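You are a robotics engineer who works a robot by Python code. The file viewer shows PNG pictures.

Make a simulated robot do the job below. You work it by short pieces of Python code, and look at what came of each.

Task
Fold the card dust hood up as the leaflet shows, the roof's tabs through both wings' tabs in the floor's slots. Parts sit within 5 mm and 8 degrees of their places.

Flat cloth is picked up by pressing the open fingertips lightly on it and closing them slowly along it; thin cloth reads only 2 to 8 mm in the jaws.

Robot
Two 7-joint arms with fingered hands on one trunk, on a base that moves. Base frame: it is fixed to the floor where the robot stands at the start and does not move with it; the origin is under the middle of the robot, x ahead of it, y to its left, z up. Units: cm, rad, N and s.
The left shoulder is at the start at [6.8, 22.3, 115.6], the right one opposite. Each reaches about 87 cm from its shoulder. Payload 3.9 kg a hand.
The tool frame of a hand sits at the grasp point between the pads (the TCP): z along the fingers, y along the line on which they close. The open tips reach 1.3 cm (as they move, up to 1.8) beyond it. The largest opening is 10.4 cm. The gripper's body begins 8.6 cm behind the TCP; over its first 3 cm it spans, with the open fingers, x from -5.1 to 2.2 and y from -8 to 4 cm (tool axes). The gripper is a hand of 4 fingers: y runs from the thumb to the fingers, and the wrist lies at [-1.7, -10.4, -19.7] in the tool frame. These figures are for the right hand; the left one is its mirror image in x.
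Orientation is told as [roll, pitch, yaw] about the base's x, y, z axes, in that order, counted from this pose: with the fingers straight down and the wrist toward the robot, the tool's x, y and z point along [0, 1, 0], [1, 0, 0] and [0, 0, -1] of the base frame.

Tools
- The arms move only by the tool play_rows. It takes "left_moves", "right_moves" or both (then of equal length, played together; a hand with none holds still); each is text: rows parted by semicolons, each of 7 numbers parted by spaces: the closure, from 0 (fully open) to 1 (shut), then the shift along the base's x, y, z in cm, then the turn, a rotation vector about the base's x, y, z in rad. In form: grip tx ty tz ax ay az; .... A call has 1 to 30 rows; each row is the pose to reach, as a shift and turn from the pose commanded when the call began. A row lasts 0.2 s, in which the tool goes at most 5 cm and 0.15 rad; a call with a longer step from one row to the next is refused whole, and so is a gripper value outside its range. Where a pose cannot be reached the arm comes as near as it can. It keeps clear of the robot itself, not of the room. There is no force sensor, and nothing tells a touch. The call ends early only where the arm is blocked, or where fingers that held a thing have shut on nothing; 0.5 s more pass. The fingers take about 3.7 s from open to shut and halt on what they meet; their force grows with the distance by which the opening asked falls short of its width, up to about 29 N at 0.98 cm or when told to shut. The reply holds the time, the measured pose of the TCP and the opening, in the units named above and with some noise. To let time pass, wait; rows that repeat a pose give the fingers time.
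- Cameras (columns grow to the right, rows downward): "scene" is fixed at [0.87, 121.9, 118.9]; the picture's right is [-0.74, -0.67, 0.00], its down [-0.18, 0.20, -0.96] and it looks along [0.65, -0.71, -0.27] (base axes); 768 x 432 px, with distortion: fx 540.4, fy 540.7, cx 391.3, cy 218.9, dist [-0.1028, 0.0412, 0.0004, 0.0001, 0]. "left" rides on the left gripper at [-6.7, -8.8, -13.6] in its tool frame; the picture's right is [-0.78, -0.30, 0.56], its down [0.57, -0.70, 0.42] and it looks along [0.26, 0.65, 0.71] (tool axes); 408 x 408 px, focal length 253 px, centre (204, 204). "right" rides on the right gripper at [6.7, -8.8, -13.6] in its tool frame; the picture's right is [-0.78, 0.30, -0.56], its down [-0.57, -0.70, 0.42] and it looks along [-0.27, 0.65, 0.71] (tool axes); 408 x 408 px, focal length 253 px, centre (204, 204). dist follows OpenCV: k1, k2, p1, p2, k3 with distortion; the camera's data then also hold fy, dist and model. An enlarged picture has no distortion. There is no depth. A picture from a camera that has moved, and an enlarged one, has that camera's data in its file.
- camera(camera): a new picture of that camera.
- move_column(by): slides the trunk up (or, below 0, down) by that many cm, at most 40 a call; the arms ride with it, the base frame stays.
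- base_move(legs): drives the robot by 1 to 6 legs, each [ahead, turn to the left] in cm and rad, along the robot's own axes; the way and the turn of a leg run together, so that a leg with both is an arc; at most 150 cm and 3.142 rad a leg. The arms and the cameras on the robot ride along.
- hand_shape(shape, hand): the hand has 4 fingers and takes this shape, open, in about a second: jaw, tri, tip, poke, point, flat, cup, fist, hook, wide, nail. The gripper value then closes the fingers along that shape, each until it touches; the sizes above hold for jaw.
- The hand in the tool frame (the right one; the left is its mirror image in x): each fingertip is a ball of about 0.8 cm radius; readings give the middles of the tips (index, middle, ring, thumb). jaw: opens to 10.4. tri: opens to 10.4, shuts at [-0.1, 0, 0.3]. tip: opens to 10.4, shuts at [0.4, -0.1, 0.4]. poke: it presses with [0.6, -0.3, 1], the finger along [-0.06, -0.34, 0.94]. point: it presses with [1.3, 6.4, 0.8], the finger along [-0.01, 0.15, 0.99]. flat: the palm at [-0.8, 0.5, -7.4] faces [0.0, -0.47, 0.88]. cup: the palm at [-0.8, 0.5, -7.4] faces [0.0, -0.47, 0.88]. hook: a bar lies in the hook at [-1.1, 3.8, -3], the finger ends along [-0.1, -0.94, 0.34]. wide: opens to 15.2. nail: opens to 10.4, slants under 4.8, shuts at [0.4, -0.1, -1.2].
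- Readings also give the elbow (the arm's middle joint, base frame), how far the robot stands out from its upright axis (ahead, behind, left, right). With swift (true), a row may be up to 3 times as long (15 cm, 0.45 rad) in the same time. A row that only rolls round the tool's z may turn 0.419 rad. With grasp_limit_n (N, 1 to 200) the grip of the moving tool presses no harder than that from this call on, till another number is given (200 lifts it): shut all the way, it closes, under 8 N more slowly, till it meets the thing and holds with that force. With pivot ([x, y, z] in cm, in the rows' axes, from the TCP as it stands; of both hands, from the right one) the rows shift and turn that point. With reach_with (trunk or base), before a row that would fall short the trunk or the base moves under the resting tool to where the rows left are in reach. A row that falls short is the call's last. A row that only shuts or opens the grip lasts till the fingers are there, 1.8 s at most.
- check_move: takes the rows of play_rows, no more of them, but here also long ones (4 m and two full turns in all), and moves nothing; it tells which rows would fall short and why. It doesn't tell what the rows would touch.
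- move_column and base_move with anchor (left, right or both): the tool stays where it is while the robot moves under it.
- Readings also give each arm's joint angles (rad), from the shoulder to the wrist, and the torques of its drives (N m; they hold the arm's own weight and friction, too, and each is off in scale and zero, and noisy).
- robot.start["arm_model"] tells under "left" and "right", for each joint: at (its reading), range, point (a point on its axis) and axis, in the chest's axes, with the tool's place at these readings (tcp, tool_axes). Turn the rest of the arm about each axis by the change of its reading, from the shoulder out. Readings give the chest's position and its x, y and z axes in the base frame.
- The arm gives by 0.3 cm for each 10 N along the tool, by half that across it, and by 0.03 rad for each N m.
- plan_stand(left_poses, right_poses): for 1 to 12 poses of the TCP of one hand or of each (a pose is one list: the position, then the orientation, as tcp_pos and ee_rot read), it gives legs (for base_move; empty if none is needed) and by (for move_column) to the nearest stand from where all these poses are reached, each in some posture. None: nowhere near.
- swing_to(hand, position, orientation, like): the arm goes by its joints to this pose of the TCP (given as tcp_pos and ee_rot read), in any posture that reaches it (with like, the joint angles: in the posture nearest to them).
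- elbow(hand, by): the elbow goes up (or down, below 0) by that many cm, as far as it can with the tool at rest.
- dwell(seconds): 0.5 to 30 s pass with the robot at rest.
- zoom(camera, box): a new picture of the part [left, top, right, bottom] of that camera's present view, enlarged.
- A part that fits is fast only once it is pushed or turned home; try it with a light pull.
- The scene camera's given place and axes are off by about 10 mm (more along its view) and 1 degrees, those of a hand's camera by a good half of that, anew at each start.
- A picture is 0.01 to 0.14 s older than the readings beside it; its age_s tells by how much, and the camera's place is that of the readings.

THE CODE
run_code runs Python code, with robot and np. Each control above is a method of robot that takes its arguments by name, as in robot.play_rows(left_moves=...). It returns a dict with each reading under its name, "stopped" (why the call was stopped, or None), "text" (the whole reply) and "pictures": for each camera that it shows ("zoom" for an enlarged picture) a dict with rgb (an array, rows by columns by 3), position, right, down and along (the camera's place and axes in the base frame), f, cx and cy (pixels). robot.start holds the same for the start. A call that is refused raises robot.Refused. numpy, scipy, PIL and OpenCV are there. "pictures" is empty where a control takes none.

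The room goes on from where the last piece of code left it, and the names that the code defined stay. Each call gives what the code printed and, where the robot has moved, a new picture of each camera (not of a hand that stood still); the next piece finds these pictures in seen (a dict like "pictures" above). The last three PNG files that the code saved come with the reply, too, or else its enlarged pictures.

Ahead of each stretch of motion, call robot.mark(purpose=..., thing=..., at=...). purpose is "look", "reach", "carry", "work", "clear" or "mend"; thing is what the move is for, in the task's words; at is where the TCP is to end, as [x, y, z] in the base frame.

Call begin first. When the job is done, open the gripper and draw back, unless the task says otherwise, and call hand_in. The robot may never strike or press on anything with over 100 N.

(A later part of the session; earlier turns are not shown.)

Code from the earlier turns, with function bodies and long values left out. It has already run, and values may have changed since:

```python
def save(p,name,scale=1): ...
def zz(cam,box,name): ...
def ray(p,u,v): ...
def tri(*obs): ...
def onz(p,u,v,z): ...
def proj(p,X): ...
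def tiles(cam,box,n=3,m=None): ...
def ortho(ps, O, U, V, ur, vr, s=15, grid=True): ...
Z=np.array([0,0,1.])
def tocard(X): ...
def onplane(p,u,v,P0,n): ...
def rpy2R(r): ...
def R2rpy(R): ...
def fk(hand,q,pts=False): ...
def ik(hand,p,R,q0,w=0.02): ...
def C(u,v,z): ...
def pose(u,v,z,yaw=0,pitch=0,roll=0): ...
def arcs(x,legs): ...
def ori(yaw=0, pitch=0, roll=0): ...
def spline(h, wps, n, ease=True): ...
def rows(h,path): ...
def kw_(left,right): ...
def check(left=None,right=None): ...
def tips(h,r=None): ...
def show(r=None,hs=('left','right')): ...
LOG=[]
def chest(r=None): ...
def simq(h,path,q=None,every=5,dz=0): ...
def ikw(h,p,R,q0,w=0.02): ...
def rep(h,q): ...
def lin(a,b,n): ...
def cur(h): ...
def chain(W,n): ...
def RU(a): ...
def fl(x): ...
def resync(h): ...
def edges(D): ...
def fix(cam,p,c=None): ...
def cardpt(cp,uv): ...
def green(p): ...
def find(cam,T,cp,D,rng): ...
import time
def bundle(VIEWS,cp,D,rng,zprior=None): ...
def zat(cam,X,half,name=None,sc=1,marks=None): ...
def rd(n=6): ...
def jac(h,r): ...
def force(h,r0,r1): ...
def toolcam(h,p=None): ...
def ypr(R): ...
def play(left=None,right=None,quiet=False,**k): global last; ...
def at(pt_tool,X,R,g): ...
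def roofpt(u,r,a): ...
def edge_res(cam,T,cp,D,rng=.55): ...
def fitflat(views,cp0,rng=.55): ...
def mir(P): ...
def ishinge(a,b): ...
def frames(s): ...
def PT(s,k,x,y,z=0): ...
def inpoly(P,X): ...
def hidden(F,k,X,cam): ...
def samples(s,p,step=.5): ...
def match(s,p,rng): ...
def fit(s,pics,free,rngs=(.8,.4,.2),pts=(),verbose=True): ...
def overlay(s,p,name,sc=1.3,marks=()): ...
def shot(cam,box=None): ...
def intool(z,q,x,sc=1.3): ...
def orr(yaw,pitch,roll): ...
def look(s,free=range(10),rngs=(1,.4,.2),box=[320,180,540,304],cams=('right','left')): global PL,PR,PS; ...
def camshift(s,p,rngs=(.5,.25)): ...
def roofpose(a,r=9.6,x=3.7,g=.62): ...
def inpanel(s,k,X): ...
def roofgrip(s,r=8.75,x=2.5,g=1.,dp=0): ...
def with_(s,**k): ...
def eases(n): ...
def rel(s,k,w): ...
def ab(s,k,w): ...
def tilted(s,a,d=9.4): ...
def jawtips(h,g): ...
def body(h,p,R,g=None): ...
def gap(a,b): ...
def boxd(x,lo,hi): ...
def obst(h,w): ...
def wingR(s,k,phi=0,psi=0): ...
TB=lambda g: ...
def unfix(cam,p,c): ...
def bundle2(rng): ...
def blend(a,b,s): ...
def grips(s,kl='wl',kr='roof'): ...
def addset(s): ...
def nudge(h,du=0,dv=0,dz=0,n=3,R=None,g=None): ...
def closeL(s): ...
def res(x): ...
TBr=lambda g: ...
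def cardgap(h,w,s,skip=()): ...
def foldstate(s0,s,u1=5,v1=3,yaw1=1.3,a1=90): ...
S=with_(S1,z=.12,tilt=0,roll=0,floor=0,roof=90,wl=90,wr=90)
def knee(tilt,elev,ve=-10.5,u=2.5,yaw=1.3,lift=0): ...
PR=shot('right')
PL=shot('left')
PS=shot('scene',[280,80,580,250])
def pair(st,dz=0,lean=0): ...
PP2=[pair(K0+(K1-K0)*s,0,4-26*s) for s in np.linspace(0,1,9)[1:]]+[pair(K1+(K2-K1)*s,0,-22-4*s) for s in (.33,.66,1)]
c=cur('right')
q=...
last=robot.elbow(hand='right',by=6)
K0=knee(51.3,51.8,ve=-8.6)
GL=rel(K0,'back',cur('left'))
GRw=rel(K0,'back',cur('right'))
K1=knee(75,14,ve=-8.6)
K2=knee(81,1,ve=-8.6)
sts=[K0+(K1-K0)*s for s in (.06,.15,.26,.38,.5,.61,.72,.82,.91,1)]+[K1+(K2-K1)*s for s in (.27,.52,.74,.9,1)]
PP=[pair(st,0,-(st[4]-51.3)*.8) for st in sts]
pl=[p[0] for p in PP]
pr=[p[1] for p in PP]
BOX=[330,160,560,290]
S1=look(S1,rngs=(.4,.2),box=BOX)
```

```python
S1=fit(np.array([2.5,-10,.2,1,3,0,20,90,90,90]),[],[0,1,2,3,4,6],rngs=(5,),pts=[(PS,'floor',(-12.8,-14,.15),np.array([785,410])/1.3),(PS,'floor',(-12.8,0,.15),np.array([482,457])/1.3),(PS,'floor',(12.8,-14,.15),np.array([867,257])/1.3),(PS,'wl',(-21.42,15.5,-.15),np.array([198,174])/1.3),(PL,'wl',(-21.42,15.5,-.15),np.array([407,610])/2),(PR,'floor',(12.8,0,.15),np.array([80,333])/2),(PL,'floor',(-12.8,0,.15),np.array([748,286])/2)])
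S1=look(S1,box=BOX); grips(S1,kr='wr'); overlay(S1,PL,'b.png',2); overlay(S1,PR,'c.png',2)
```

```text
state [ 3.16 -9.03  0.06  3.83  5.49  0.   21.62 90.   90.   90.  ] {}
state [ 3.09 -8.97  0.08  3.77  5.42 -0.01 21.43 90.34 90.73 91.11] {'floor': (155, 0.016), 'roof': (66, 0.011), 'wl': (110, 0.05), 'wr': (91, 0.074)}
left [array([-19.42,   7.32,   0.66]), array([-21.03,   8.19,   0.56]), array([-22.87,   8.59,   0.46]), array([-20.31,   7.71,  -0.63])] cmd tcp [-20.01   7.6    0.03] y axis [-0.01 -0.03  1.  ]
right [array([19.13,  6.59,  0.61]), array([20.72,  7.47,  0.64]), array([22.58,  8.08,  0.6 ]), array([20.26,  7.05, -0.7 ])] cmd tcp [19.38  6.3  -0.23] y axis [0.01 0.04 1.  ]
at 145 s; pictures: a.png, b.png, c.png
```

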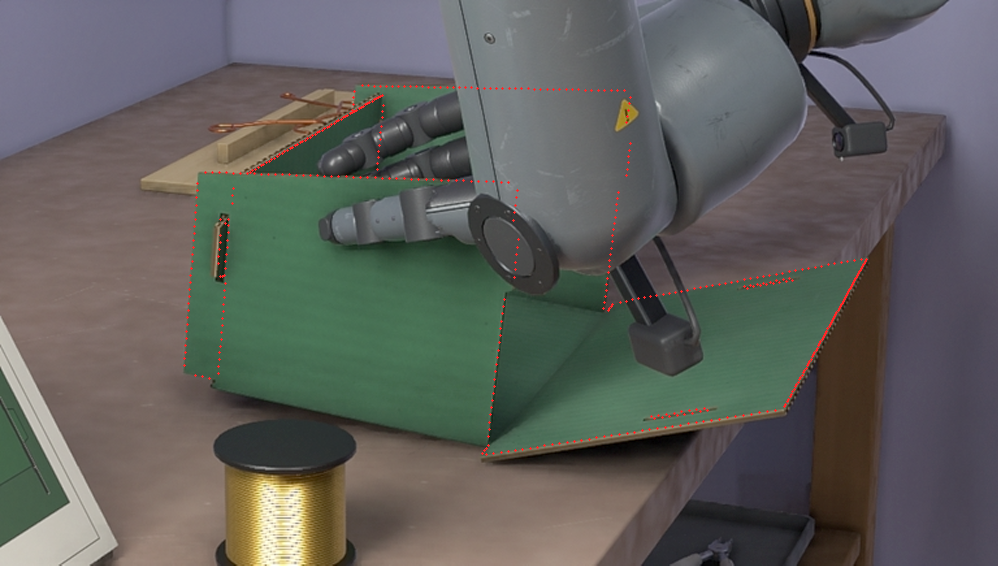

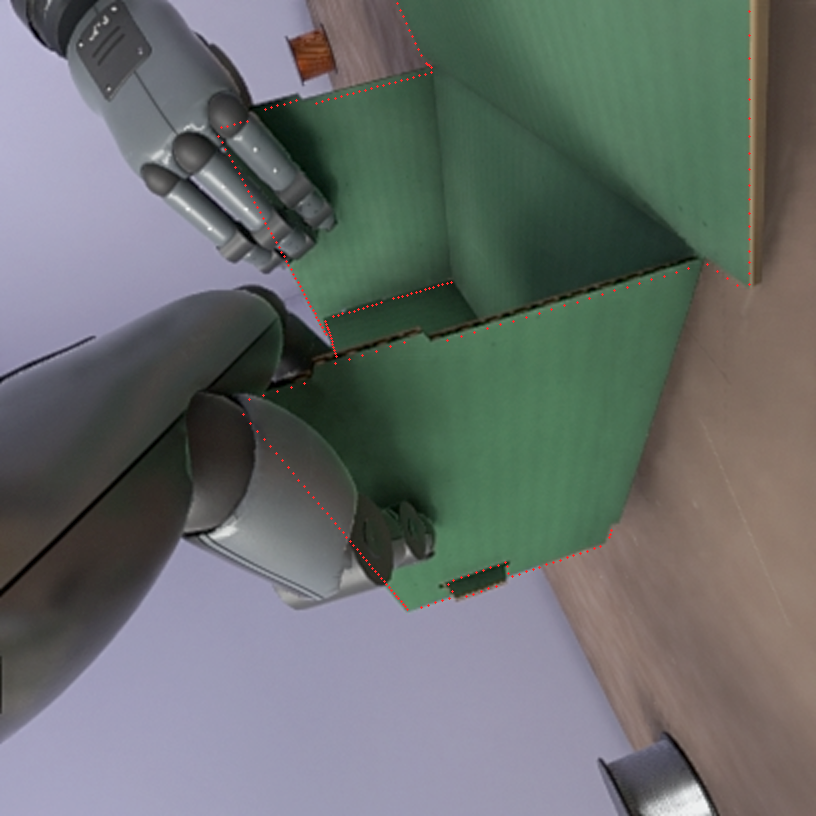

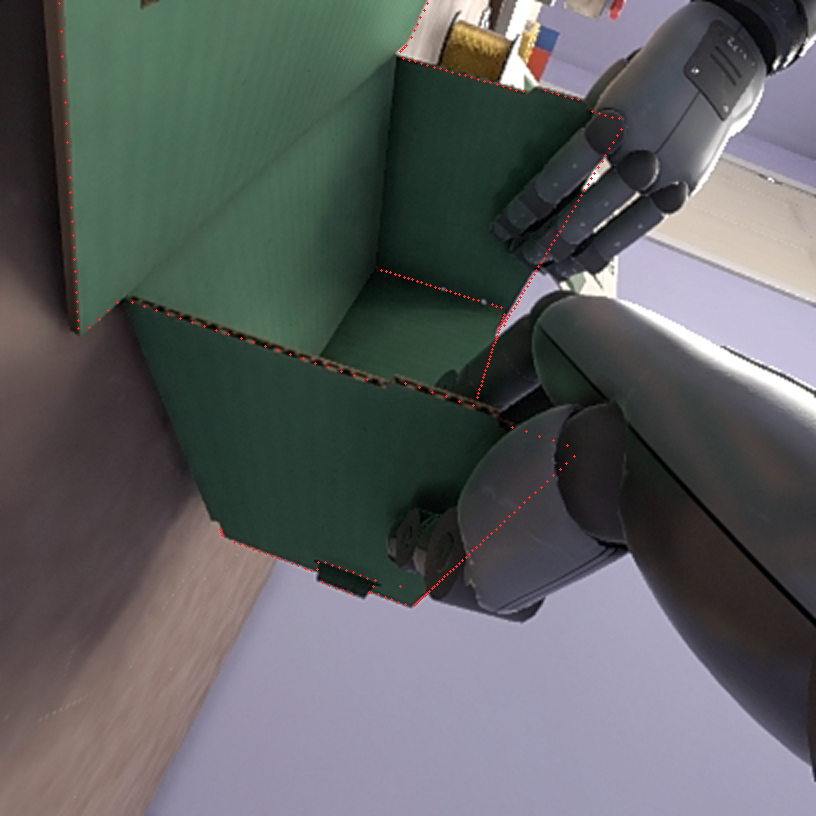

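```python
rng_=np.random.default_rng(0); N=1500
PAR=dict(mu=rng_.uniform(.15,.8,N),T=np.exp(rng_.uniform(np.log(.02),np.log(.4),N)),tf=np.exp(rng_.uniform(np.log(.02),np.log(.25),N)),kr=rng_.uniform(.8,1.4,N),m=rng_.uniform(.045,.08,N))
def sim2(P,path,a0,f0,pin,dt=2e-4,dur=3.):
    # path rows: v,z of the pinch (cm), hand tilt (deg)
    n=len(P['mu']); path=np.array(path,float); ts=np.linspace(0,dur,len(path)); a=np.full(n,np.radians(a0)); e=a-np.radians(f0); wa=np.zeros(n); we=np.zeros(n)
    py,pz=pin[0]/100,pin[1]/100; sT=np.zeros(n); k=P['tf']/np.radians(49)*P['kr']; sC=np.clip(-k*(a-e),-P['tf'],P['tf']); sF=[np.zeros(n) for i in range(3)]; prev=None; hp=np.radians(path[0,2]); fmax=a-e; slip=np.zeros(n)
    for t in np.arange(0,dur+.3,dt):
        v,z,h=[np.interp(t,ts,path[:,j]) for j in range(3)]; v/=100; z/=100; h=np.radians(h)
        ca,sa,ce,se=np.cos(a),np.sin(a),np.cos(e),np.sin(e)
        cv=v-(py*ca-pz*sa); cz=z-(py*sa+pz*ca); pts=[(cv-.14*ce,cz-.14*se),(cv,cz),(cv+.14*ca,cz+.14*sa)]
        if prev is None: prev=pts
        F=[]
        for i,(x,y) in enumerate(pts):
            Nn=np.maximum(0,(1500*(.0014-y)-3*(y-prev[i][1])/dt))*(y<.0014); tr=sF[i]-1500*(x-prev[i][0]); sF[i]=np.clip(tr,-P['mu']*Nn,P['mu']*Nn); F.append((sF[i],Nn))
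        prev=pts
        sT=np.clip(sT+P['T']/.09*((h-hp)-wa*dt),-P['T'],P['T']); hp=h
        sC=np.clip(sC+2*(wa-we)*dt,-P['tf'],P['tf']); tc=sC+k*(a-e)+.003*(wa-we)+10*np.maximum(0,a-e-np.pi/2)
        wf=P['m']*.29*9.8; wb=P['m']*.71*9.8; fx,fz=F[0]
        Me=tc+(-.14*ce*fz+.14*se*fx)+.07*ce*wf-.001*we
        Ma=sT-tc+(cv-v)*(fz-wf+F[1][1])-(cz-z)*(fx+F[1][0])+(pts[2][0]-v)*F[2][1]-(pts[2][1]-z)*F[2][0]-wb*(cv+.09*ca-.036*sa-v)-.004*wa
        wa+=Ma/5e-4*dt; we+=Me/1.3e-4*dt; a=a+wa*dt; e=e+we*dt; fmax=np.maximum(fmax,a-e)
    return np.degrees(a),np.degrees(a-e),np.degrees(fmax),pts[0][0]*100
def pin_(st,pin): return tocard(PT(st,'back',0,*pin))[1:]
t0=time.time()
p1=[[*pin_(foldstate(S,s,a1=80),(7.7,9.5))+[0,.15],80*s] for s in np.r_[0,eases(24)[:13]]]
a1,f1,_,_=sim2(PAR,p1,0,0,(7.7,9.5),dur=2.6)
p2=[[*pin_(st,(7.6,9.6)),.2*st[4]] for st in [K0]+sts]
a2,f2,m2,_=sim2(PAR,p2,51.3,0,(7.6,9.6))
ok=(f1<4)&(a2<20); print(time.time()-t0,ok.sum(),(a2<20).sum(),(f1<4).sum())
for k in PAR: print(k,np.percentile(PAR[k][ok],[0,25,50,75,100]))
print('T/tf',np.percentile((PAR['T']/PAR['tf'])[ok],[0,25,50,75,100]),'fold left',np.percentile(f2[ok],[0,25,50,75,100]))
ok2=ok&(abs(f2-21)<8); print(ok2.sum(),np.percentile(PAR['mu'][ok2],[0,50,100]) if ok2.any() else None)
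```

```text
5.887062072753906 323 333 690
mu [0.15 0.23 0.31 0.4  0.61]
T [0.02 0.03 0.03 0.06 0.15]
tf [0.02 0.06 0.1  0.16 0.25]
kr [0.8  0.94 1.11 1.26 1.4 ]
m [0.05 0.05 0.06 0.07 0.08]
T/tf [0.1  0.29 0.45 0.7  1.42] fold left [ 1.39  1.53  3.31 12.36 28.62]
73 [0.16 0.46 0.61]
at 145 s; pictures: none, as the robot has not moved
```

```python
P2={k:v[ok] for k,v in PAR.items()}; pin=(8.0,8.8)
for h0,h1,dv in ((55,80,0),(58,82,-.5),(58,70,-.5),(62,85,-.5)):
    path=[[0,25,-25]]+[[0,25-2.5*s,-25+(h0+25)*s] for s in eases(12)]+[[0,22.5,h0]]+[[dv*s,22.5-13*s,h0+(h1-h0)*s] for s in eases(14)]
    a,f,m,ev=sim2(P2,path,0,21,pin,dur=5.4)
    path+=[[dv+4.2*s,9.5-1.2*s,h1+(68-h1)*s] for s in eases(6)]
    a_,f_,m_,ev_=sim2(P2,path,0,21,pin,dur=6.6)
    print(h0,h1,dv,'tilt',np.percentile(a,[0,10,50,90,100]),'fold',np.percentile(f,[0,10,50,100]),'edge',np.percentile(ev,[0,10,50,100]),'| end',np.percentile(a_,[0,10,50,100]),(a_>70).mean())
```

```text
55 80 0 tilt [  4.45  36.2  101.49 121.63 124.06] fold [15.41 46.13 87.53 90.06] edge [-21.03 -15.05  -3.38   0.33] | end [-3.41 -2.22 87.25 99.54] 0.7244582043343654
58 82 -0.5 tilt [  4.45  36.11 125.51 131.31 132.82] fold [15.4  46.04 88.51 90.28] edge [-21.53 -15.57  -0.03   1.48] | end [ -3.41  -2.21  88.07 110.44] 0.7739938080495357
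58 70 -0.5 tilt [  4.14  29.23 121.72 129.47 131.06] fold [11.86 38.08 88.48 90.24] edge [-21.71 -17.01  -0.72   1.12] | end [ -3.45  -2.19  87.99 108.28] 0.7244582043343654
62 85 -0.5 tilt [  4.45  35.6  134.3  138.83 148.45] fold [15.4  44.78 87.37 90.31] edge [-21.53 -15.67   1.57  18.43] | end [ -3.41  -2.23  88.58 148.98] 0.7708978328173375
at 145 s; pictures: none, as the robot has not moved
```

```python
addset(S1)
S=with_(S1,z=.13,tilt=0,roll=0,roof=90,wl=90,wr=90)
def wg(s,k,n=0,g=1.,psi=-24): m=-1 if k=='wl' else 1; return (PT(s,k,m*19.95,7.9,n),wingR(s,k,0,psi),g)
cl,cr=cur('left'),cur('right'); ex=frames(S)['back'][0][:,0]
l1=(cl[0]+.35*Z+.35*ex,cl[1],.86); r1=(cr[0]+.9*Z-.55*ex,cr[1],.86)
pl=lin(cl,l1,3); pr=lin(cr,r1,3); le=wg(S,'wl',.5,.86); re_=wg(S,'wr',.25,.86)
for s in eases(15):
    pl.append((l1[0]+(le[0]-l1[0])*s,blend(l1[1],le[1],s),.86)); pr.append((r1[0]+(re_[0]-r1[0])*s,blend(r1[1],re_[1],s),.86))
print(min(obst('left',w) for w in pl),min(obst('right',w) for w in pr),cardgap('left',pl[-1],S,skip=('wl',)))
simq('left',pl,every=6); simq('right',pr,every=6); check(pl,pr)
```

```text
(4.4, 'wrist', 'leaflet') (6.2, 'cam2', 'table') (0.4, 'pip', 'roof')
left 5 [ 0.85  0.88 -2.14  1.58 -1.28 -0.84  1.45] err 0.00 elbow [-36.75 -17.24  51.09] wrist [-17.76 -18.31  22.6 ]
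left 11 [ 1.46  0.62 -2.54  1.49 -1.72 -0.39  2.97] err 0.70 elbow [-26.64  -7.59  62.15] wrist [-18.09  -5.56  29.06]
left 17 [ 1.37  0.73 -2.33  1.57 -1.57 -0.06  2.97] err 10.95 elbow [-29.62  -8.83  60.96] wrist [-14.17  -6.53  30.5 ]
right 5 [ 0.68  0.91 -1.84  1.55 -1.46 -0.61  1.4 ] err 0.00 elbow [ 45.45 -21.66  48.77] wrist [ 23.76 -17.39  22.63]
right 11 [ 0.71  0.89 -1.52  1.42 -1.12  0.4   1.51] err 0.00 elbow [ 44.78 -20.    49.67] wrist [23.48 -2.6  29.19]
right 17 [ 0.84  0.53 -1.56  0.74 -0.8   1.12  1.54] err 0.00 elbow [ 35.07 -15.    46.92] wrist [23.09  9.81 26.35]
every row is in reach
left fingertips at the last pose, as now bent (base frame): [[67.6, 41.9, 91.2], [69.1, 42.5, 90.5], [70.8, 43.2, 90.0], [68.0, 43.5, 90.9]]
right fingertips at the last pose, as now bent (base frame): [[74.4, 23.2, 91.3], [75.9, 23.8, 90.5], [77.6, 24.5, 90.0], [76.0, 22.4, 90.8]]
at 145 s; pictures: scene
```

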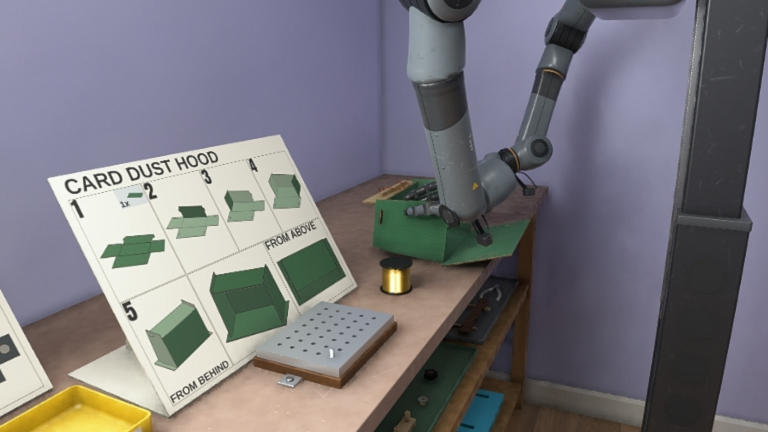

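```python
def forearm(h,q):
    c,A=chest(); t,R,P=fk(h,q,True); q2=np.array(q,float); q2[4]+=np.pi; P2_=fk(h,q2,True)[2]
    return tocard(((P[5]+P2_[5])/2)@A+c),tocard(P[5]@A+c)
print(forearm('left',[1.639,0.742,-2.356,1.616,0.005,0.585,1.567]),forearm('left',last['left_joint angles']))
pl=lin(cl,l1,3); pr=lin(cr,r1,3); le=wg(S,'wl',.5,.86,-16); re_=wg(S,'wr',.25,.86,-16)
for s in eases(15):
    pl.append((l1[0]+(le[0]-l1[0])*s,blend(l1[1],le[1],s),.86)); pr.append((r1[0]+(re_[0]-r1[0])*s,blend(r1[1],re_[1],s),.86))
for q0 in ([1.4,.6,-2.3,1.2,0,.6,1.5],[.8,.8,-1.5,1.1,-.8,.8,1.6]):
    q,e=ikw('left',le[0],le[1],q0); f_,w_=forearm('left',q); print(q,e,f_,w_,'leaflet plane',-.866*f_[1]+.5*f_[2])
simq('left',chain([cl]+pl,4),every=8); check(pl,pr)
```

```text
(array([-14.14,   5.12,  39.95]), array([-9.05,  6.62, 43.06])) (array([-22.87, -18.23,  16.34]), array([-17.95, -20.93,  18.86]))
[ 1.13  0.76 -2.2   1.28 -0.01  0.59  1.19] 1.699581761928029e-05 [-23.16   1.12  24.84] [-18.8    4.54  27.52] leaflet plane 11.450313500998131
[ 0.76  0.8  -1.54  1.13 -0.82  0.8   1.61] 1.8979926455028722e-06 [-23.65   3.43  23.9 ] [-18.8    4.54  27.52] leaflet plane 8.98415403476135
left 7 [ 0.75  0.81 -2.12  1.46 -1.37 -1.06  1.35] err 0.00 elbow [-35.64 -18.61  48.05] wrist [-17.83 -20.91  18.9 ]
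left 15 [ 0.77  0.83 -2.13  1.49 -1.35 -1.01  1.37] err 0.00 elbow [-35.95 -18.29  48.76] wrist [-17.72 -20.41  19.84]
left 23 [ 0.84  0.88 -2.14  1.57 -1.29 -0.86  1.44] err 0.00 elbow [-36.67 -17.35  50.83] wrist [-17.75 -18.56  22.3 ]
left 31 [ 0.94  0.92 -2.14  1.63 -1.24 -0.64  1.58] err 0.00 elbow [-37.11 -16.12  53.44] wrist [-17.84 -15.45  25.12]
left 39 [ 1.04  0.94 -2.13  1.61 -1.34 -0.36  1.9 ] err 0.00 elbow [-36.86 -14.73  55.87] wrist [-18.  -11.2  27.5]
left 47 [ 1.35  0.76 -2.36  1.52 -1.81 -0.29  2.85] err 0.00 elbow [-30.59  -9.32  60.62] wrist [-18.22  -6.33  28.82]
left 55 [ 1.46  0.62 -2.54  1.51 -1.66 -0.36  2.97] err 3.28 elbow [-26.46  -7.53  62.22] wrist [-17.35  -5.98  29.25]
left 63 [ 1.47  0.61 -2.54  1.54 -1.58 -0.31  2.97] err 6.58 elbow [-26.25  -7.45  62.38] wrist [-16.38  -6.49  29.61]
left 71 [ 1.44  0.66 -2.46  1.55 -1.57 -0.22  2.97] err 8.66 elbow [-27.53  -7.89  61.95] wrist [-15.48  -6.65  29.93]
every row is in reach
left fingertips at the last pose, as now bent (base frame): [[67.6, 41.9, 91.1], [69.2, 42.5, 90.6], [71.0, 43.3, 90.4], [68.0, 43.5, 90.9]]
right fingertips at the last pose, as now bent (base frame): [[74.4, 23.2, 91.2], [75.9, 23.9, 90.7], [77.7, 24.5, 90.3], [76.0, 22.4, 90.9]]
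at 145 s; pictures: scene
```

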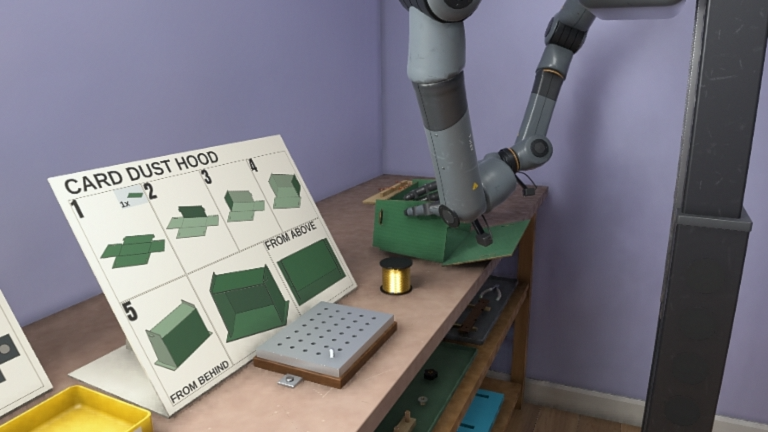

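```python
robot.mark(purpose='mend',thing='wings',at=fl(pr[-1][0]))
play(pl,pr)
S1=look(S,box=BOX); grips(S1,kr='wr'); overlay(S1,PL,'b.png',2); overlay(S1,PR,'c.png',2)
```

```text
t 149.8 stopped None chest z 145.55
left tcp [-7.88 -1.98  9.11] cmd [-7.91 -1.78  9.08] ypr [-86.43   0.   -16.5 ] rot err [-0.17  0.47 -0.2 ] w 1.4 g 0.86
   tips [[-0.76, 1.55, 0.38], [1.12, 1.49, 0.4], [3.17, 1.46, 0.03], [0.05, -1.63, 0.39]] index [-6.28 -2.72  8.96] thumb [-9.5  -2.14  8.72]
   q [0.702, 0.787, -1.433, 1.119, -0.935, 0.852, 1.653] tau [14.73, 6.68, 5.71, 2.31, 0.72, 0.27, 0.04] elbow [-35.15 -17.87  47.84]
right tcp [13.04 -0.31  9.03] cmd [13.29 -0.38  9.08] ypr [93.42 -0.4  15.93] rot err [ 0.4   0.07 -0.35] w 1.56 g 0.86
   tips [[0.84, 1.48, 0.42], [-1.1, 1.54, 0.41], [-3.15, 1.62, 0.01], [0.07, -1.56, 0.28]] index [11.61 -1.32  8.87] thumb [14.6  -0.36  8.77]
   q [0.737, 0.627, -1.37, 0.941, -1.03, 1.0, 1.583] tau [14.13, 5.15, 5.45, 2.85, 0.91, 0.33, -0.09] elbow [ 38.4  -17.04  46.4 ]
left by camera [-7.73 -1.86  9.18] [-86.46  -0.05 -16.43]
right by camera [13.02 -0.33  9.21] [93.55 -0.47 15.84]
state [  3.08 -10.11   0.17   3.1   -0.31   0.03  21.26  79.26  90.61  90.57] {'floor': (251, 0.02), 'roof': (15, 0.084), 'wl': (112, 0.041), 'wr': (111, 0.034)}
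left [array([-19.92,   7.95,   2.12]), array([-19.38,   9.75,   2.05]), array([-19.17,  11.82,   2.01]), array([-19.65,   8.7 ,  -1.07])] cmd tcp [-19.96   8.86   0.38] y axis [-0.01  0.01  1.  ]
right [array([19.95,  8.24,  1.93]), array([19.44, 10.11,  2.01]), array([19.28, 12.19,  2.11]), array([19.82,  9.04, -1.1 ])] cmd tcp [19.97  9.11  0.19] y axis [ 0.02 -0.01  1.  ]
at 150 s; pictures: scene, right, left, a.png, b.png, c.png
```

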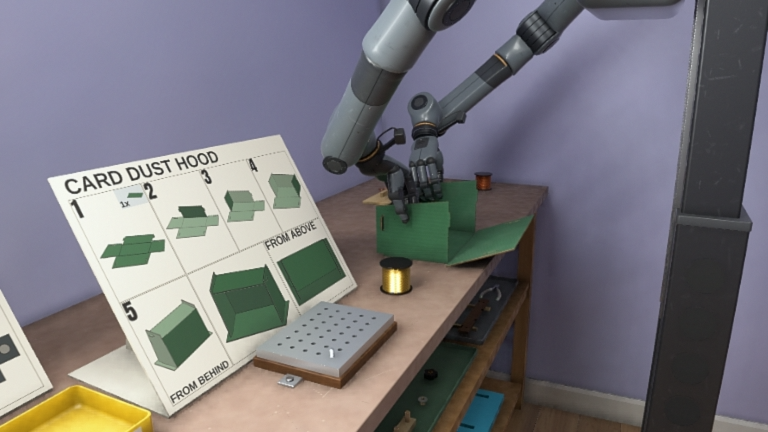

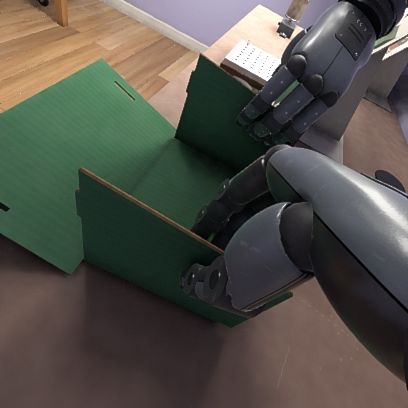

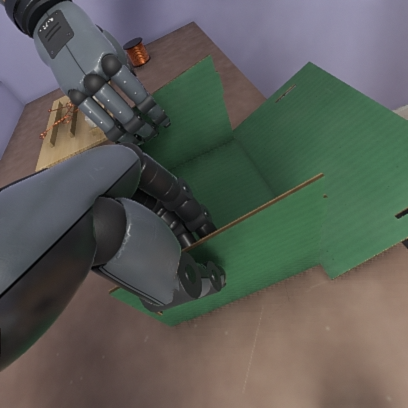

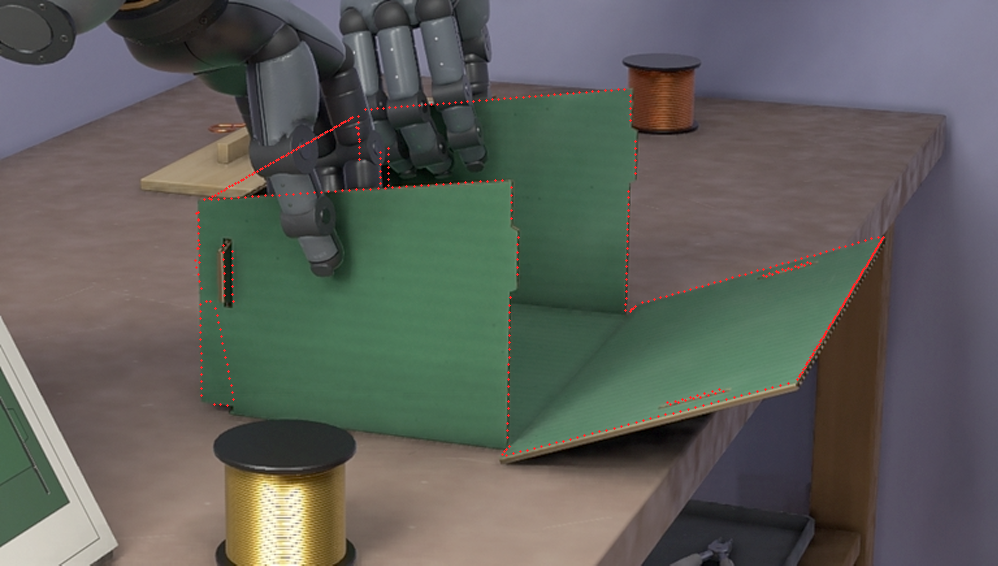

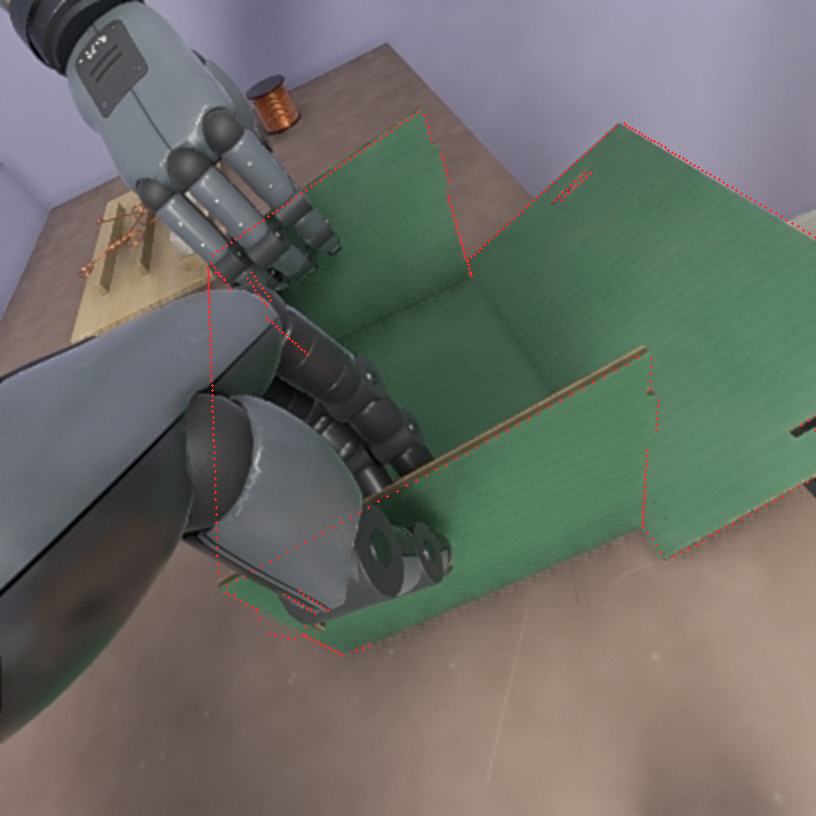

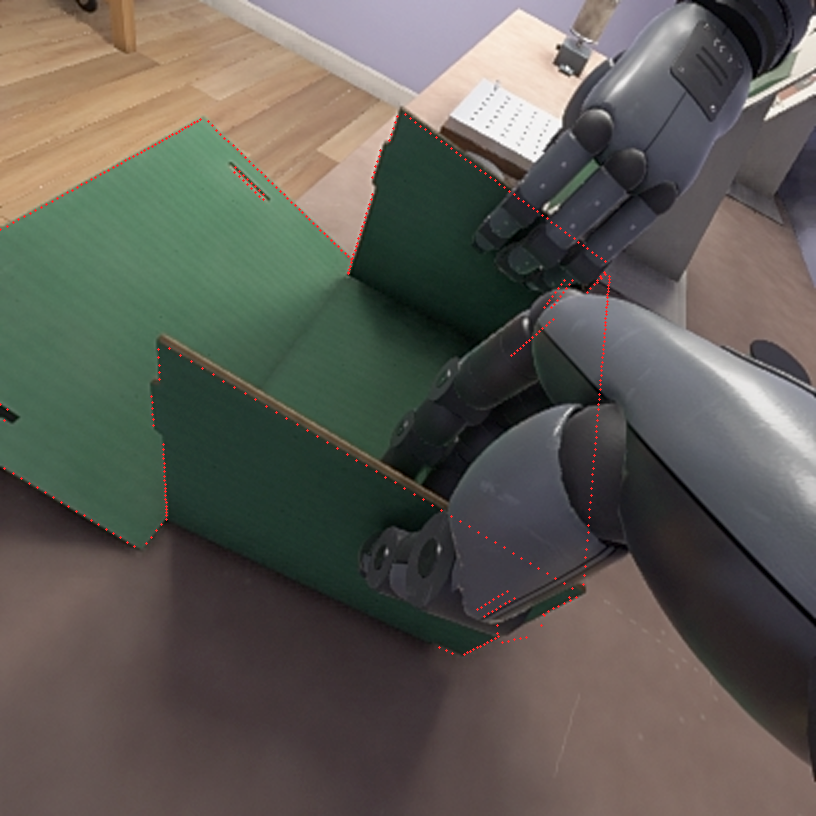

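```python
S=with_(S1,z=.15,tilt=0,roll=0,roof=90,wl=90,wr=90)
le=(PT(S,'wl',-19.85,8.5,.12),wingR(S,'wl',0,-18),.9); re_=(PT(S,'wr',19.8,8.55,-.15),wingR(S,'wr',0,-18),.9)
pl=lin(cur('left'),le,3)+[(le[0],le[1],1.)]*3; pr=lin(cur('right'),re_,3)+[(re_[0],re_[1],1.)]*3
play(pl,pr,quiet=True)
FREE=[0,1,2,3,4,5,6,8,9]
S1=look(S,FREE,box=BOX); grips(S1,kr='wr')
S=with_(S1,z=.15,tilt=0,roll=0,roof=90,wl=90,wr=90)
GL=rel(S,'back',cur('left')); GRw=rel(S,'back',cur('right')); print(GL[0],GRw[0])
K0=knee(79,58,ve=-11,u=2,lift=1.0); pin=(GL[0][1:]+GRw[0][1:])/2; print(pin_(K0,pin))
def bypin(v,z,tilt,u,yaw,fl_=21):
    st=np.array([u,0,0,yaw,tilt,0,fl_,90,90,90.]); d=np.array([v,z])-pin_(st,pin); st[1:3]+=d; return st
a=pin_(S,pin); b=pin_(K0,pin); sts=[]
for s in eases(18):
    sz=np.sin(min(1,s*1.08)*np.pi/2); sts.append(bypin(a[0]+(b[0]-a[0])*s,a[1]+(b[1]-a[1])*sz,79*s,S[0]+(2-S[0])*s,S[3]+(1.3-S[3])*s))
print([round(min(tocard(PT(st,'floor',0,y,0))[2] for y in (0,-14)),1) for st in sts])
PP=[pair(st) for st in sts]; pl=[p[0] for p in PP]; pr=[p[1] for p in PP]
K1=knee(110,24,ve=-11,u=2); print(pin_(K1,pin))
PP2=[pair(K0+(K1-K0)*s,0,-6*s) for s in np.linspace(0,1,9)[1:]]; print(ypr(PP2[-1][0][1]),obst('left',PP2[-1][0]),obst('right',PP2[-1][1]))
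check(pl+[p[0] for p in PP2],pr+[p[1] for p in PP2])
for h,i in (('left',0),('right',1)): q=simq(h,[p[i] for p in PP+PP2],every=9); print(forearm(h,q))
```

```text
left by camera [-8.01 -2.35  9.  ] [-87.05  -0.15 -18.27]
right by camera [13.79 -1.01  9.04] [93.14 -0.21 17.91]
state [  3.14 -10.07   0.13   3.19  -0.05   0.21  21.46  90.    90.    90.65] {'floor': (268, 0.021), 'roof': (20, 0.054), 'wl': (120, 0.039), 'wr': (121, 0.02)}
left [array([-19.83,   7.57,   0.81]), array([-19.19,   9.27,   0.78]), array([-18.86,  11.14,   0.76]), array([-19.55,   8.4 ,  -0.67])] cmd tcp [-19.84   8.48   0.04] y axis [-0.01 -0.    1.  ]
right [array([19.94,  7.64,  0.62]), array([19.41,  9.37,  0.56]), array([19.02, 11.28,  0.51]), array([19.86,  8.4 , -0.79])] cmd tcp [19.87  8.49 -0.17] y axis [0.01 0.   1.  ]
[-10.93   8.49   8.85] [11.1  8.5  8.8]
[-10.62  23.04]
[np.float64(0.5), np.float64(1.0), np.float64(1.6), np.float64(2.3), np.float64(3.2), np.float64(3.7), np.float64(3.4), np.float64(3.1), np.float64(2.9), np.float64(2.6), np.float64(2.3), np.float64(2.1), np.float64(1.8), np.float64(1.6), np.float64(1.4), np.float64(1.3), np.float64(1.2), np.float64(1.1)]
[-9.41 10.8 ]
[-88.68   0.09  86.  ] (6.1, 'cam', 'table') (5.4, 'cam', 'table')
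every row is in reach
left fingertips at the last pose, as now bent (base frame): [[60.7, 40.8, 92.2], [60.8, 40.8, 94.0], [60.8, 40.8, 95.9], [60.2, 42.1, 93.0]]
right fingertips at the last pose, as now bent (base frame): [[66.9, 21.2, 92.2], [67.0, 21.2, 94.0], [66.8, 21.2, 95.9], [67.1, 19.8, 92.9]]
left 8 [ 0.61  1.31 -1.34  2.02 -1.95  0.28  2.34] err 0.00 elbow [-44.64 -24.86  57.06] wrist [-18.61 -12.6   38.45]
left 17 [-0.57  1.01 -0.45  2.26 -2.83  0.04  2.09] err 0.00 elbow [-42.05 -48.03  49.45] wrist [-18.84 -27.51  34.04]
left 25 [-0.32  0.67 -0.74  1.44 -2.83 -0.74  1.64] err 0.00 elbow [-35.   -44.38  40.41] wrist [-18.67 -29.4   13.83]
(array([-23.66, -25.8 ,  14.02]), array([-18.67, -29.4 ,  13.83]))
right 8 [ 0.63  1.22 -1.34  1.94 -1.75  0.33  2.08] err 0.00 elbow [ 50.7  -24.69  55.27] wrist [ 24.29 -10.88  38.4 ]
right 17 [-0.42  1.01 -0.56  2.24 -2.83  0.09  2.09] err 0.00 elbow [ 48.91 -46.2   47.88] wrist [ 24.08 -26.48  34.02]
right 25 [-0.24  0.66 -0.81  1.43 -2.83 -0.72  1.65] err 0.00 elbow [ 41.67 -43.25  39.78] wrist [ 24.25 -28.37  13.85]
(array([ 29.06, -24.54,  14.06]), array([ 24.25, -28.37,  13.85]))
at 152 s; pictures: scene, right, left, a.png
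```

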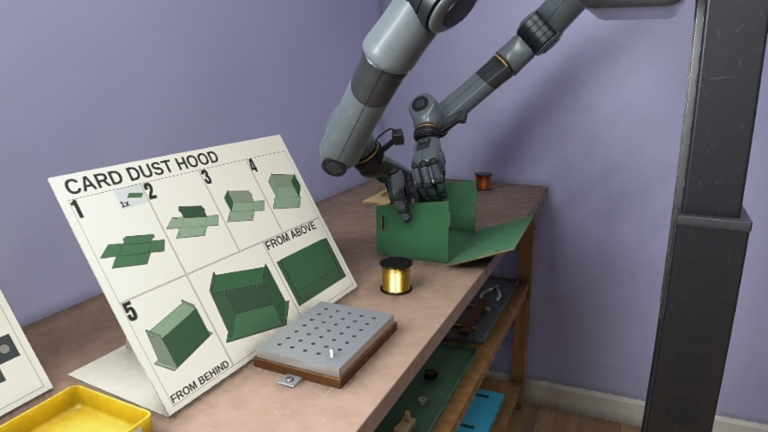

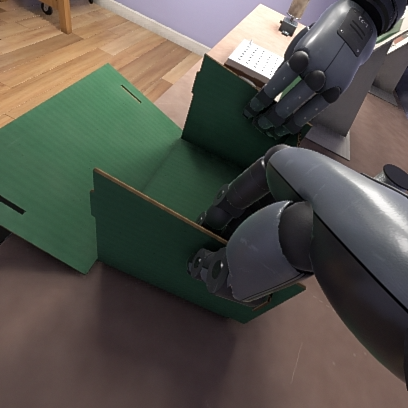

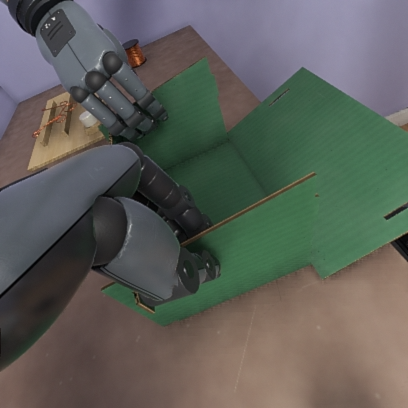

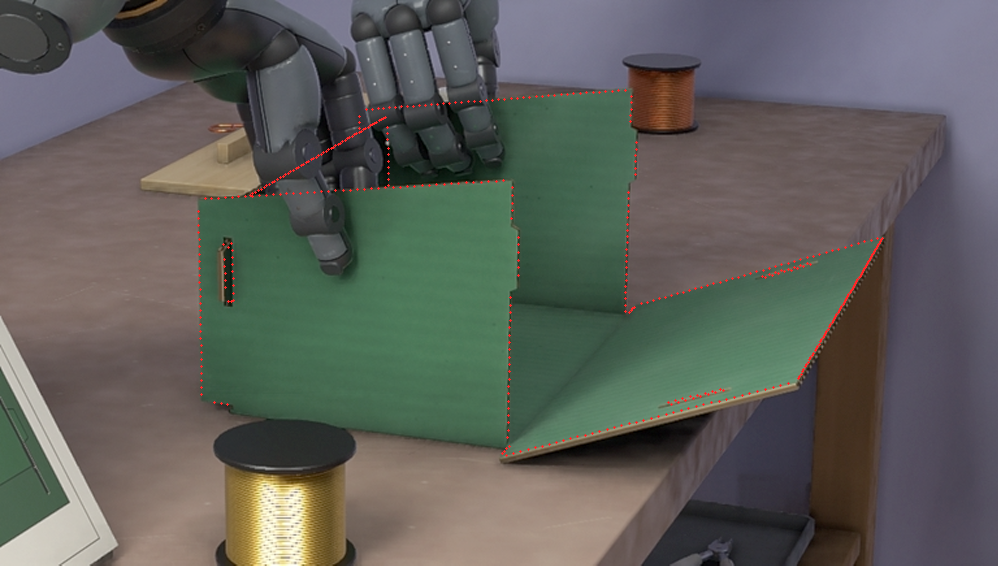

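```python
for h,i in (('left',0),('right',1)):
    c=cur(h); q=np.array(last[h+'_joint angles']); rep(h,q)
    for j in range(3):
        q,e=ikw(h,c[0],c[1],q+np.array([.12,0,-.22,0,.22,0,0])); rep(h,q)
        if j>0: simq(h,[p[i] for p in PP+PP2],q=q,every=9)
```

```text
left [ 0.7   0.78 -1.44  1.09 -0.92  0.89  1.64] tcp [-8.12 -2.21  9.09] ypr [-86.98  -0.13 -18.14] elbow [-34.55 -17.87  47.66] wrist [-19.     4.93  27.23]
left [ 0.8   0.79 -1.63  1.12 -0.73  0.81  1.57] tcp [-8.25 -2.2   9.  ] ypr [-86.9   0.  -18. ] elbow [-34.5  -16.29  49.51] wrist [-19.1    4.88  27.18]
left [ 0.9   0.8  -1.81  1.15 -0.53  0.75  1.49] tcp [-8.25 -2.2   9.  ] ypr [-86.9   0.  -18. ] elbow [-34.07 -14.76  51.26] wrist [-19.1    4.88  27.18]
left 8 [ 1.16  1.26 -2.13  2.04 -0.94 -0.19  1.48] err 0.00 elbow [-42.03 -18.46  62.86] wrist [-18.6  -12.6   38.45]
left 17 [ 0.91  1.2  -2.26  2.13 -1.31 -1.02  1.1 ] err 0.00 elbow [-42.72 -20.85  57.67] wrist [-18.84 -27.51  34.04]
left 25 [ 0.56  0.71 -2.15  1.31 -1.52 -1.42  1.19] err 0.00 elbow [-34.38 -22.57  43.47] wrist [-18.67 -29.4   13.83]
left [ 1.    0.79 -1.98  1.19 -0.33  0.69  1.39] tcp [-8.25 -2.2   9.  ] ypr [-86.9   0.  -18. ] elbow [-33.36 -13.34  52.89] wrist [-19.1    4.88  27.18]
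left 8 [ 1.07  1.28 -2.05  2.06 -0.78 -0.18  1.27] err 0.00 elbow [-42.8  -19.73  61.83] wrist [-18.6  -12.6   38.45]
left 17 [ 0.78  1.26 -2.11  2.14 -1.36 -0.94  1.07] err 0.00 elbow [-43.94 -23.4   56.96] wrist [-18.84 -27.51  34.04]
left 25 [ 0.49  0.75 -2.03  1.31 -1.61 -1.35  1.19] err 0.00 elbow [-35.45 -24.29  43.23] wrist [-18.67 -29.4   13.83]
right [ 0.73  0.63 -1.38  0.92 -1.02  1.03  1.59] tcp [13.66 -1.03  8.92] ypr [93.03 -0.14 17.91] elbow [ 38.27 -17.31  46.25] wrist [23.73  7.16 27.08]
right [ 0.83  0.65 -1.58  0.94 -0.82  0.96  1.54] tcp [13.75 -0.96  8.95] ypr [93.1  0.  18. ] elbow [ 38.32 -15.8   48.05] wrist [23.76  7.26 27.12]
right [ 0.92  0.66 -1.78  0.98 -0.61  0.89  1.47] tcp [13.75 -0.96  8.95] ypr [93.1  0.  18. ] elbow [ 38.06 -14.39  49.8 ] wrist [23.76  7.26 27.12]
right 8 [ 1.19  1.17 -2.08  1.96 -1.05 -0.09  1.6 ] err 0.00 elbow [ 47.92 -17.73  62.31] wrist [ 24.29 -10.88  38.4 ]
right 17 [ 1.    1.1  -2.3   2.11 -1.25 -1.01  1.1 ] err 0.00 elbow [ 48.06 -19.21  57.38] wrist [ 24.08 -26.48  34.02]
right 25 [ 0.63  0.64 -2.21  1.29 -1.49 -1.4   1.2 ] err 0.00 elbow [ 39.95 -21.68  43.52] wrist [ 24.24 -28.37  13.85]
right [ 1.01  0.65 -1.96  1.01 -0.4   0.83  1.39] tcp [13.75 -0.96  8.95] ypr [93.1  0.  18. ] elbow [ 37.48 -13.04  51.49] wrist [23.76  7.26 27.12]
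right 8 [ 1.14  1.19 -2.06  1.99 -0.84 -0.1   1.35] err 0.00 elbow [ 48.47 -18.53  61.6 ] wrist [ 24.29 -10.88  38.4 ]
right 17 [ 0.88  1.16 -2.16  2.12 -1.3  -0.92  1.06] err 0.00 elbow [ 49.53 -21.8   56.46] wrist [ 24.08 -26.48  34.02]
right 25 [ 0.57  0.68 -2.09  1.3  -1.59 -1.33  1.2 ] err 0.00 elbow [ 41.1  -23.31  43.21] wrist [ 24.24 -28.37  13.85]
at 152 s; pictures: none, as the robot has not moved
```

```python
robot.mark(purpose='carry',thing='card dust hood',at=fl(pr[-1][0]))
for h in ('left','right'): last=robot.elbow(hand=h,by=4.2)
LOG.append(last); show()
r=check(pl,pr); assert 'every row' in r['text']
play(pl,pr)
BOX=[300,100,620,280]
S1=look(K0,[0,1,2,3,4,5],rngs=(2,1,.4),box=BOX); S1=look(S1,FREE,rngs=(.4,.2),box=BOX); grips(S1,kr='wr'); print([tocard(PT(S1,'floor',x,-14,-.15)) for x in (-12.8,12.8)])
```

```text
t 154.4 stopped None chest z 145.55
left tcp [-8.02 -2.25  9.08] cmd [-8.25 -2.21  9.  ] ypr [-86.89  -0.11 -18.39] rot err [-0.24  0.33  0.01] w 0.06 g 1.0
   tips [[-0.69, 0.42, 0.25], [1.11, 0.5, 0.32], [3.0, 0.44, 0.13], [-0.01, -0.82, 0.18]] index [-7.56 -2.96  9.06] thumb [-8.84 -2.36  8.91]
   q [0.934, 0.794, -1.866, 1.159, -0.473, 0.735, 1.461] tau [16.09, 4.14, 6.38, 1.07, 0.97, 0.46, 0.2] elbow [-33.69 -14.23  51.36]
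right tcp [13.53 -1.01  8.8 ] cmd [13.75 -0.96  8.95] ypr [93.08 -0.23 17.93] rot err [ 0.24  0.01 -0.02] w 0.32 g 1.0
   tips [[0.76, 0.82, 0.27], [-1.05, 0.76, 0.25], [-2.98, 0.71, 0.03], [0.02, -0.59, 0.1]] index [12.76 -1.86  8.78] thumb [14.12 -1.03  8.71]
   q [0.934, 0.656, -1.801, 0.988, -0.581, 0.874, 1.461] tau [14.62, 3.17, 5.99, 1.92, 1.07, 0.45, -0.06] elbow [ 38.27 -13.98  49.92]
every row is in reach
left fingertips at the last pose, as now bent (base frame): [[59.1, 40.5, 104.4], [60.0, 40.7, 105.9], [60.7, 41.0, 107.7], [59.0, 41.8, 105.0]]
right fingertips at the last pose, as now bent (base frame): [[65.4, 20.8, 104.4], [66.2, 21.1, 105.9], [66.8, 21.3, 107.7], [65.9, 19.6, 105.1]]
t 158.4 stopped None chest z 145.57
left tcp [ -8.75 -10.94  23.14] cmd [ -8.77 -10.9   23.03] ypr [-88.95   0.17  60.73] rot err [-0.    0.28 -0.23] w 0.05 g 1.0
   tips [[-0.7, 0.52, 0.36], [1.11, 0.5, 0.32], [3.01, 0.48, 0.0], [-0.01, -0.82, 0.18]] index [ -8.24 -10.96  22.35] thumb [ -9.58 -10.81  23.05]
   q [0.815, 1.258, -2.147, 2.143, -1.347, -0.948, 1.08] tau [8.26, 6.19, 2.89, 5.5, -0.6, -0.78, 0.21] elbow [-43.75 -22.67  57.1 ]
right tcp [ 13.19 -10.47  23.07] cmd [ 13.25 -10.34  23.04] ypr [ 91.99  -0.06 -61.19] rot err [ 0.03 -0.19  0.71] w 0.3 g 1.0
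   tips [[0.76, 0.82, 0.27], [-1.05, 0.76, 0.25], [-2.98, 0.71, 0.03], [-0.03, -0.47, 0.11]] index [ 12.37 -10.63  22.27] thumb [ 13.66 -10.35  23.04]
   q [0.89, 1.159, -2.171, 2.119, -1.304, -0.925, 1.059] tau [7.28, 5.41, 2.68, 6.5, -0.35, -0.59, 0.0] elbow [ 49.81 -21.4   56.31]
left by camera [ -8.71 -10.94  23.14] [-89.08   0.26  60.92]
right by camera [ 13.18 -10.53  23.13] [ 92.07  -0.   -61.25]
state [ 1.87 -3.49 13.32  1.21 80.13  0.05 21.   90.   90.   90.  ] {'floor': (286, 0.039), 'roof': (50, 0.025), 'wl': (119, 0.043), 'wr': (132, 0.052)}
state [ 1.88 -3.47 13.32  1.19 80.2   0.1  21.12 90.   90.18 90.34] {'floor': (283, 0.037), 'roof': (43, 0.019), 'wl': (118, 0.032), 'wr': (127, 0.035)}
left [array([-19.71,   7.64,   0.73]), array([-19.15,   9.37,   0.72]), array([-18.82,  11.27,   0.71]), array([-19.64,   8.36,  -0.61])] cmd tcp [-19.75   8.33   0.16] y axis [-0.01 -0.    1.  ]
right [array([19.86,  7.64,  0.63]), array([19.29,  9.35,  0.59]), array([18.87, 11.25,  0.55]), array([19.73,  8.44, -0.66])] cmd tcp [19.66  8.39 -0.27] y axis [ 0.02 -0.    1.  ]
[array([-10.79, -10.8 ,   1.26]), array([ 14.8 , -10.27,   1.21])]
at 158 s; pictures: scene, right, left, a.png
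```

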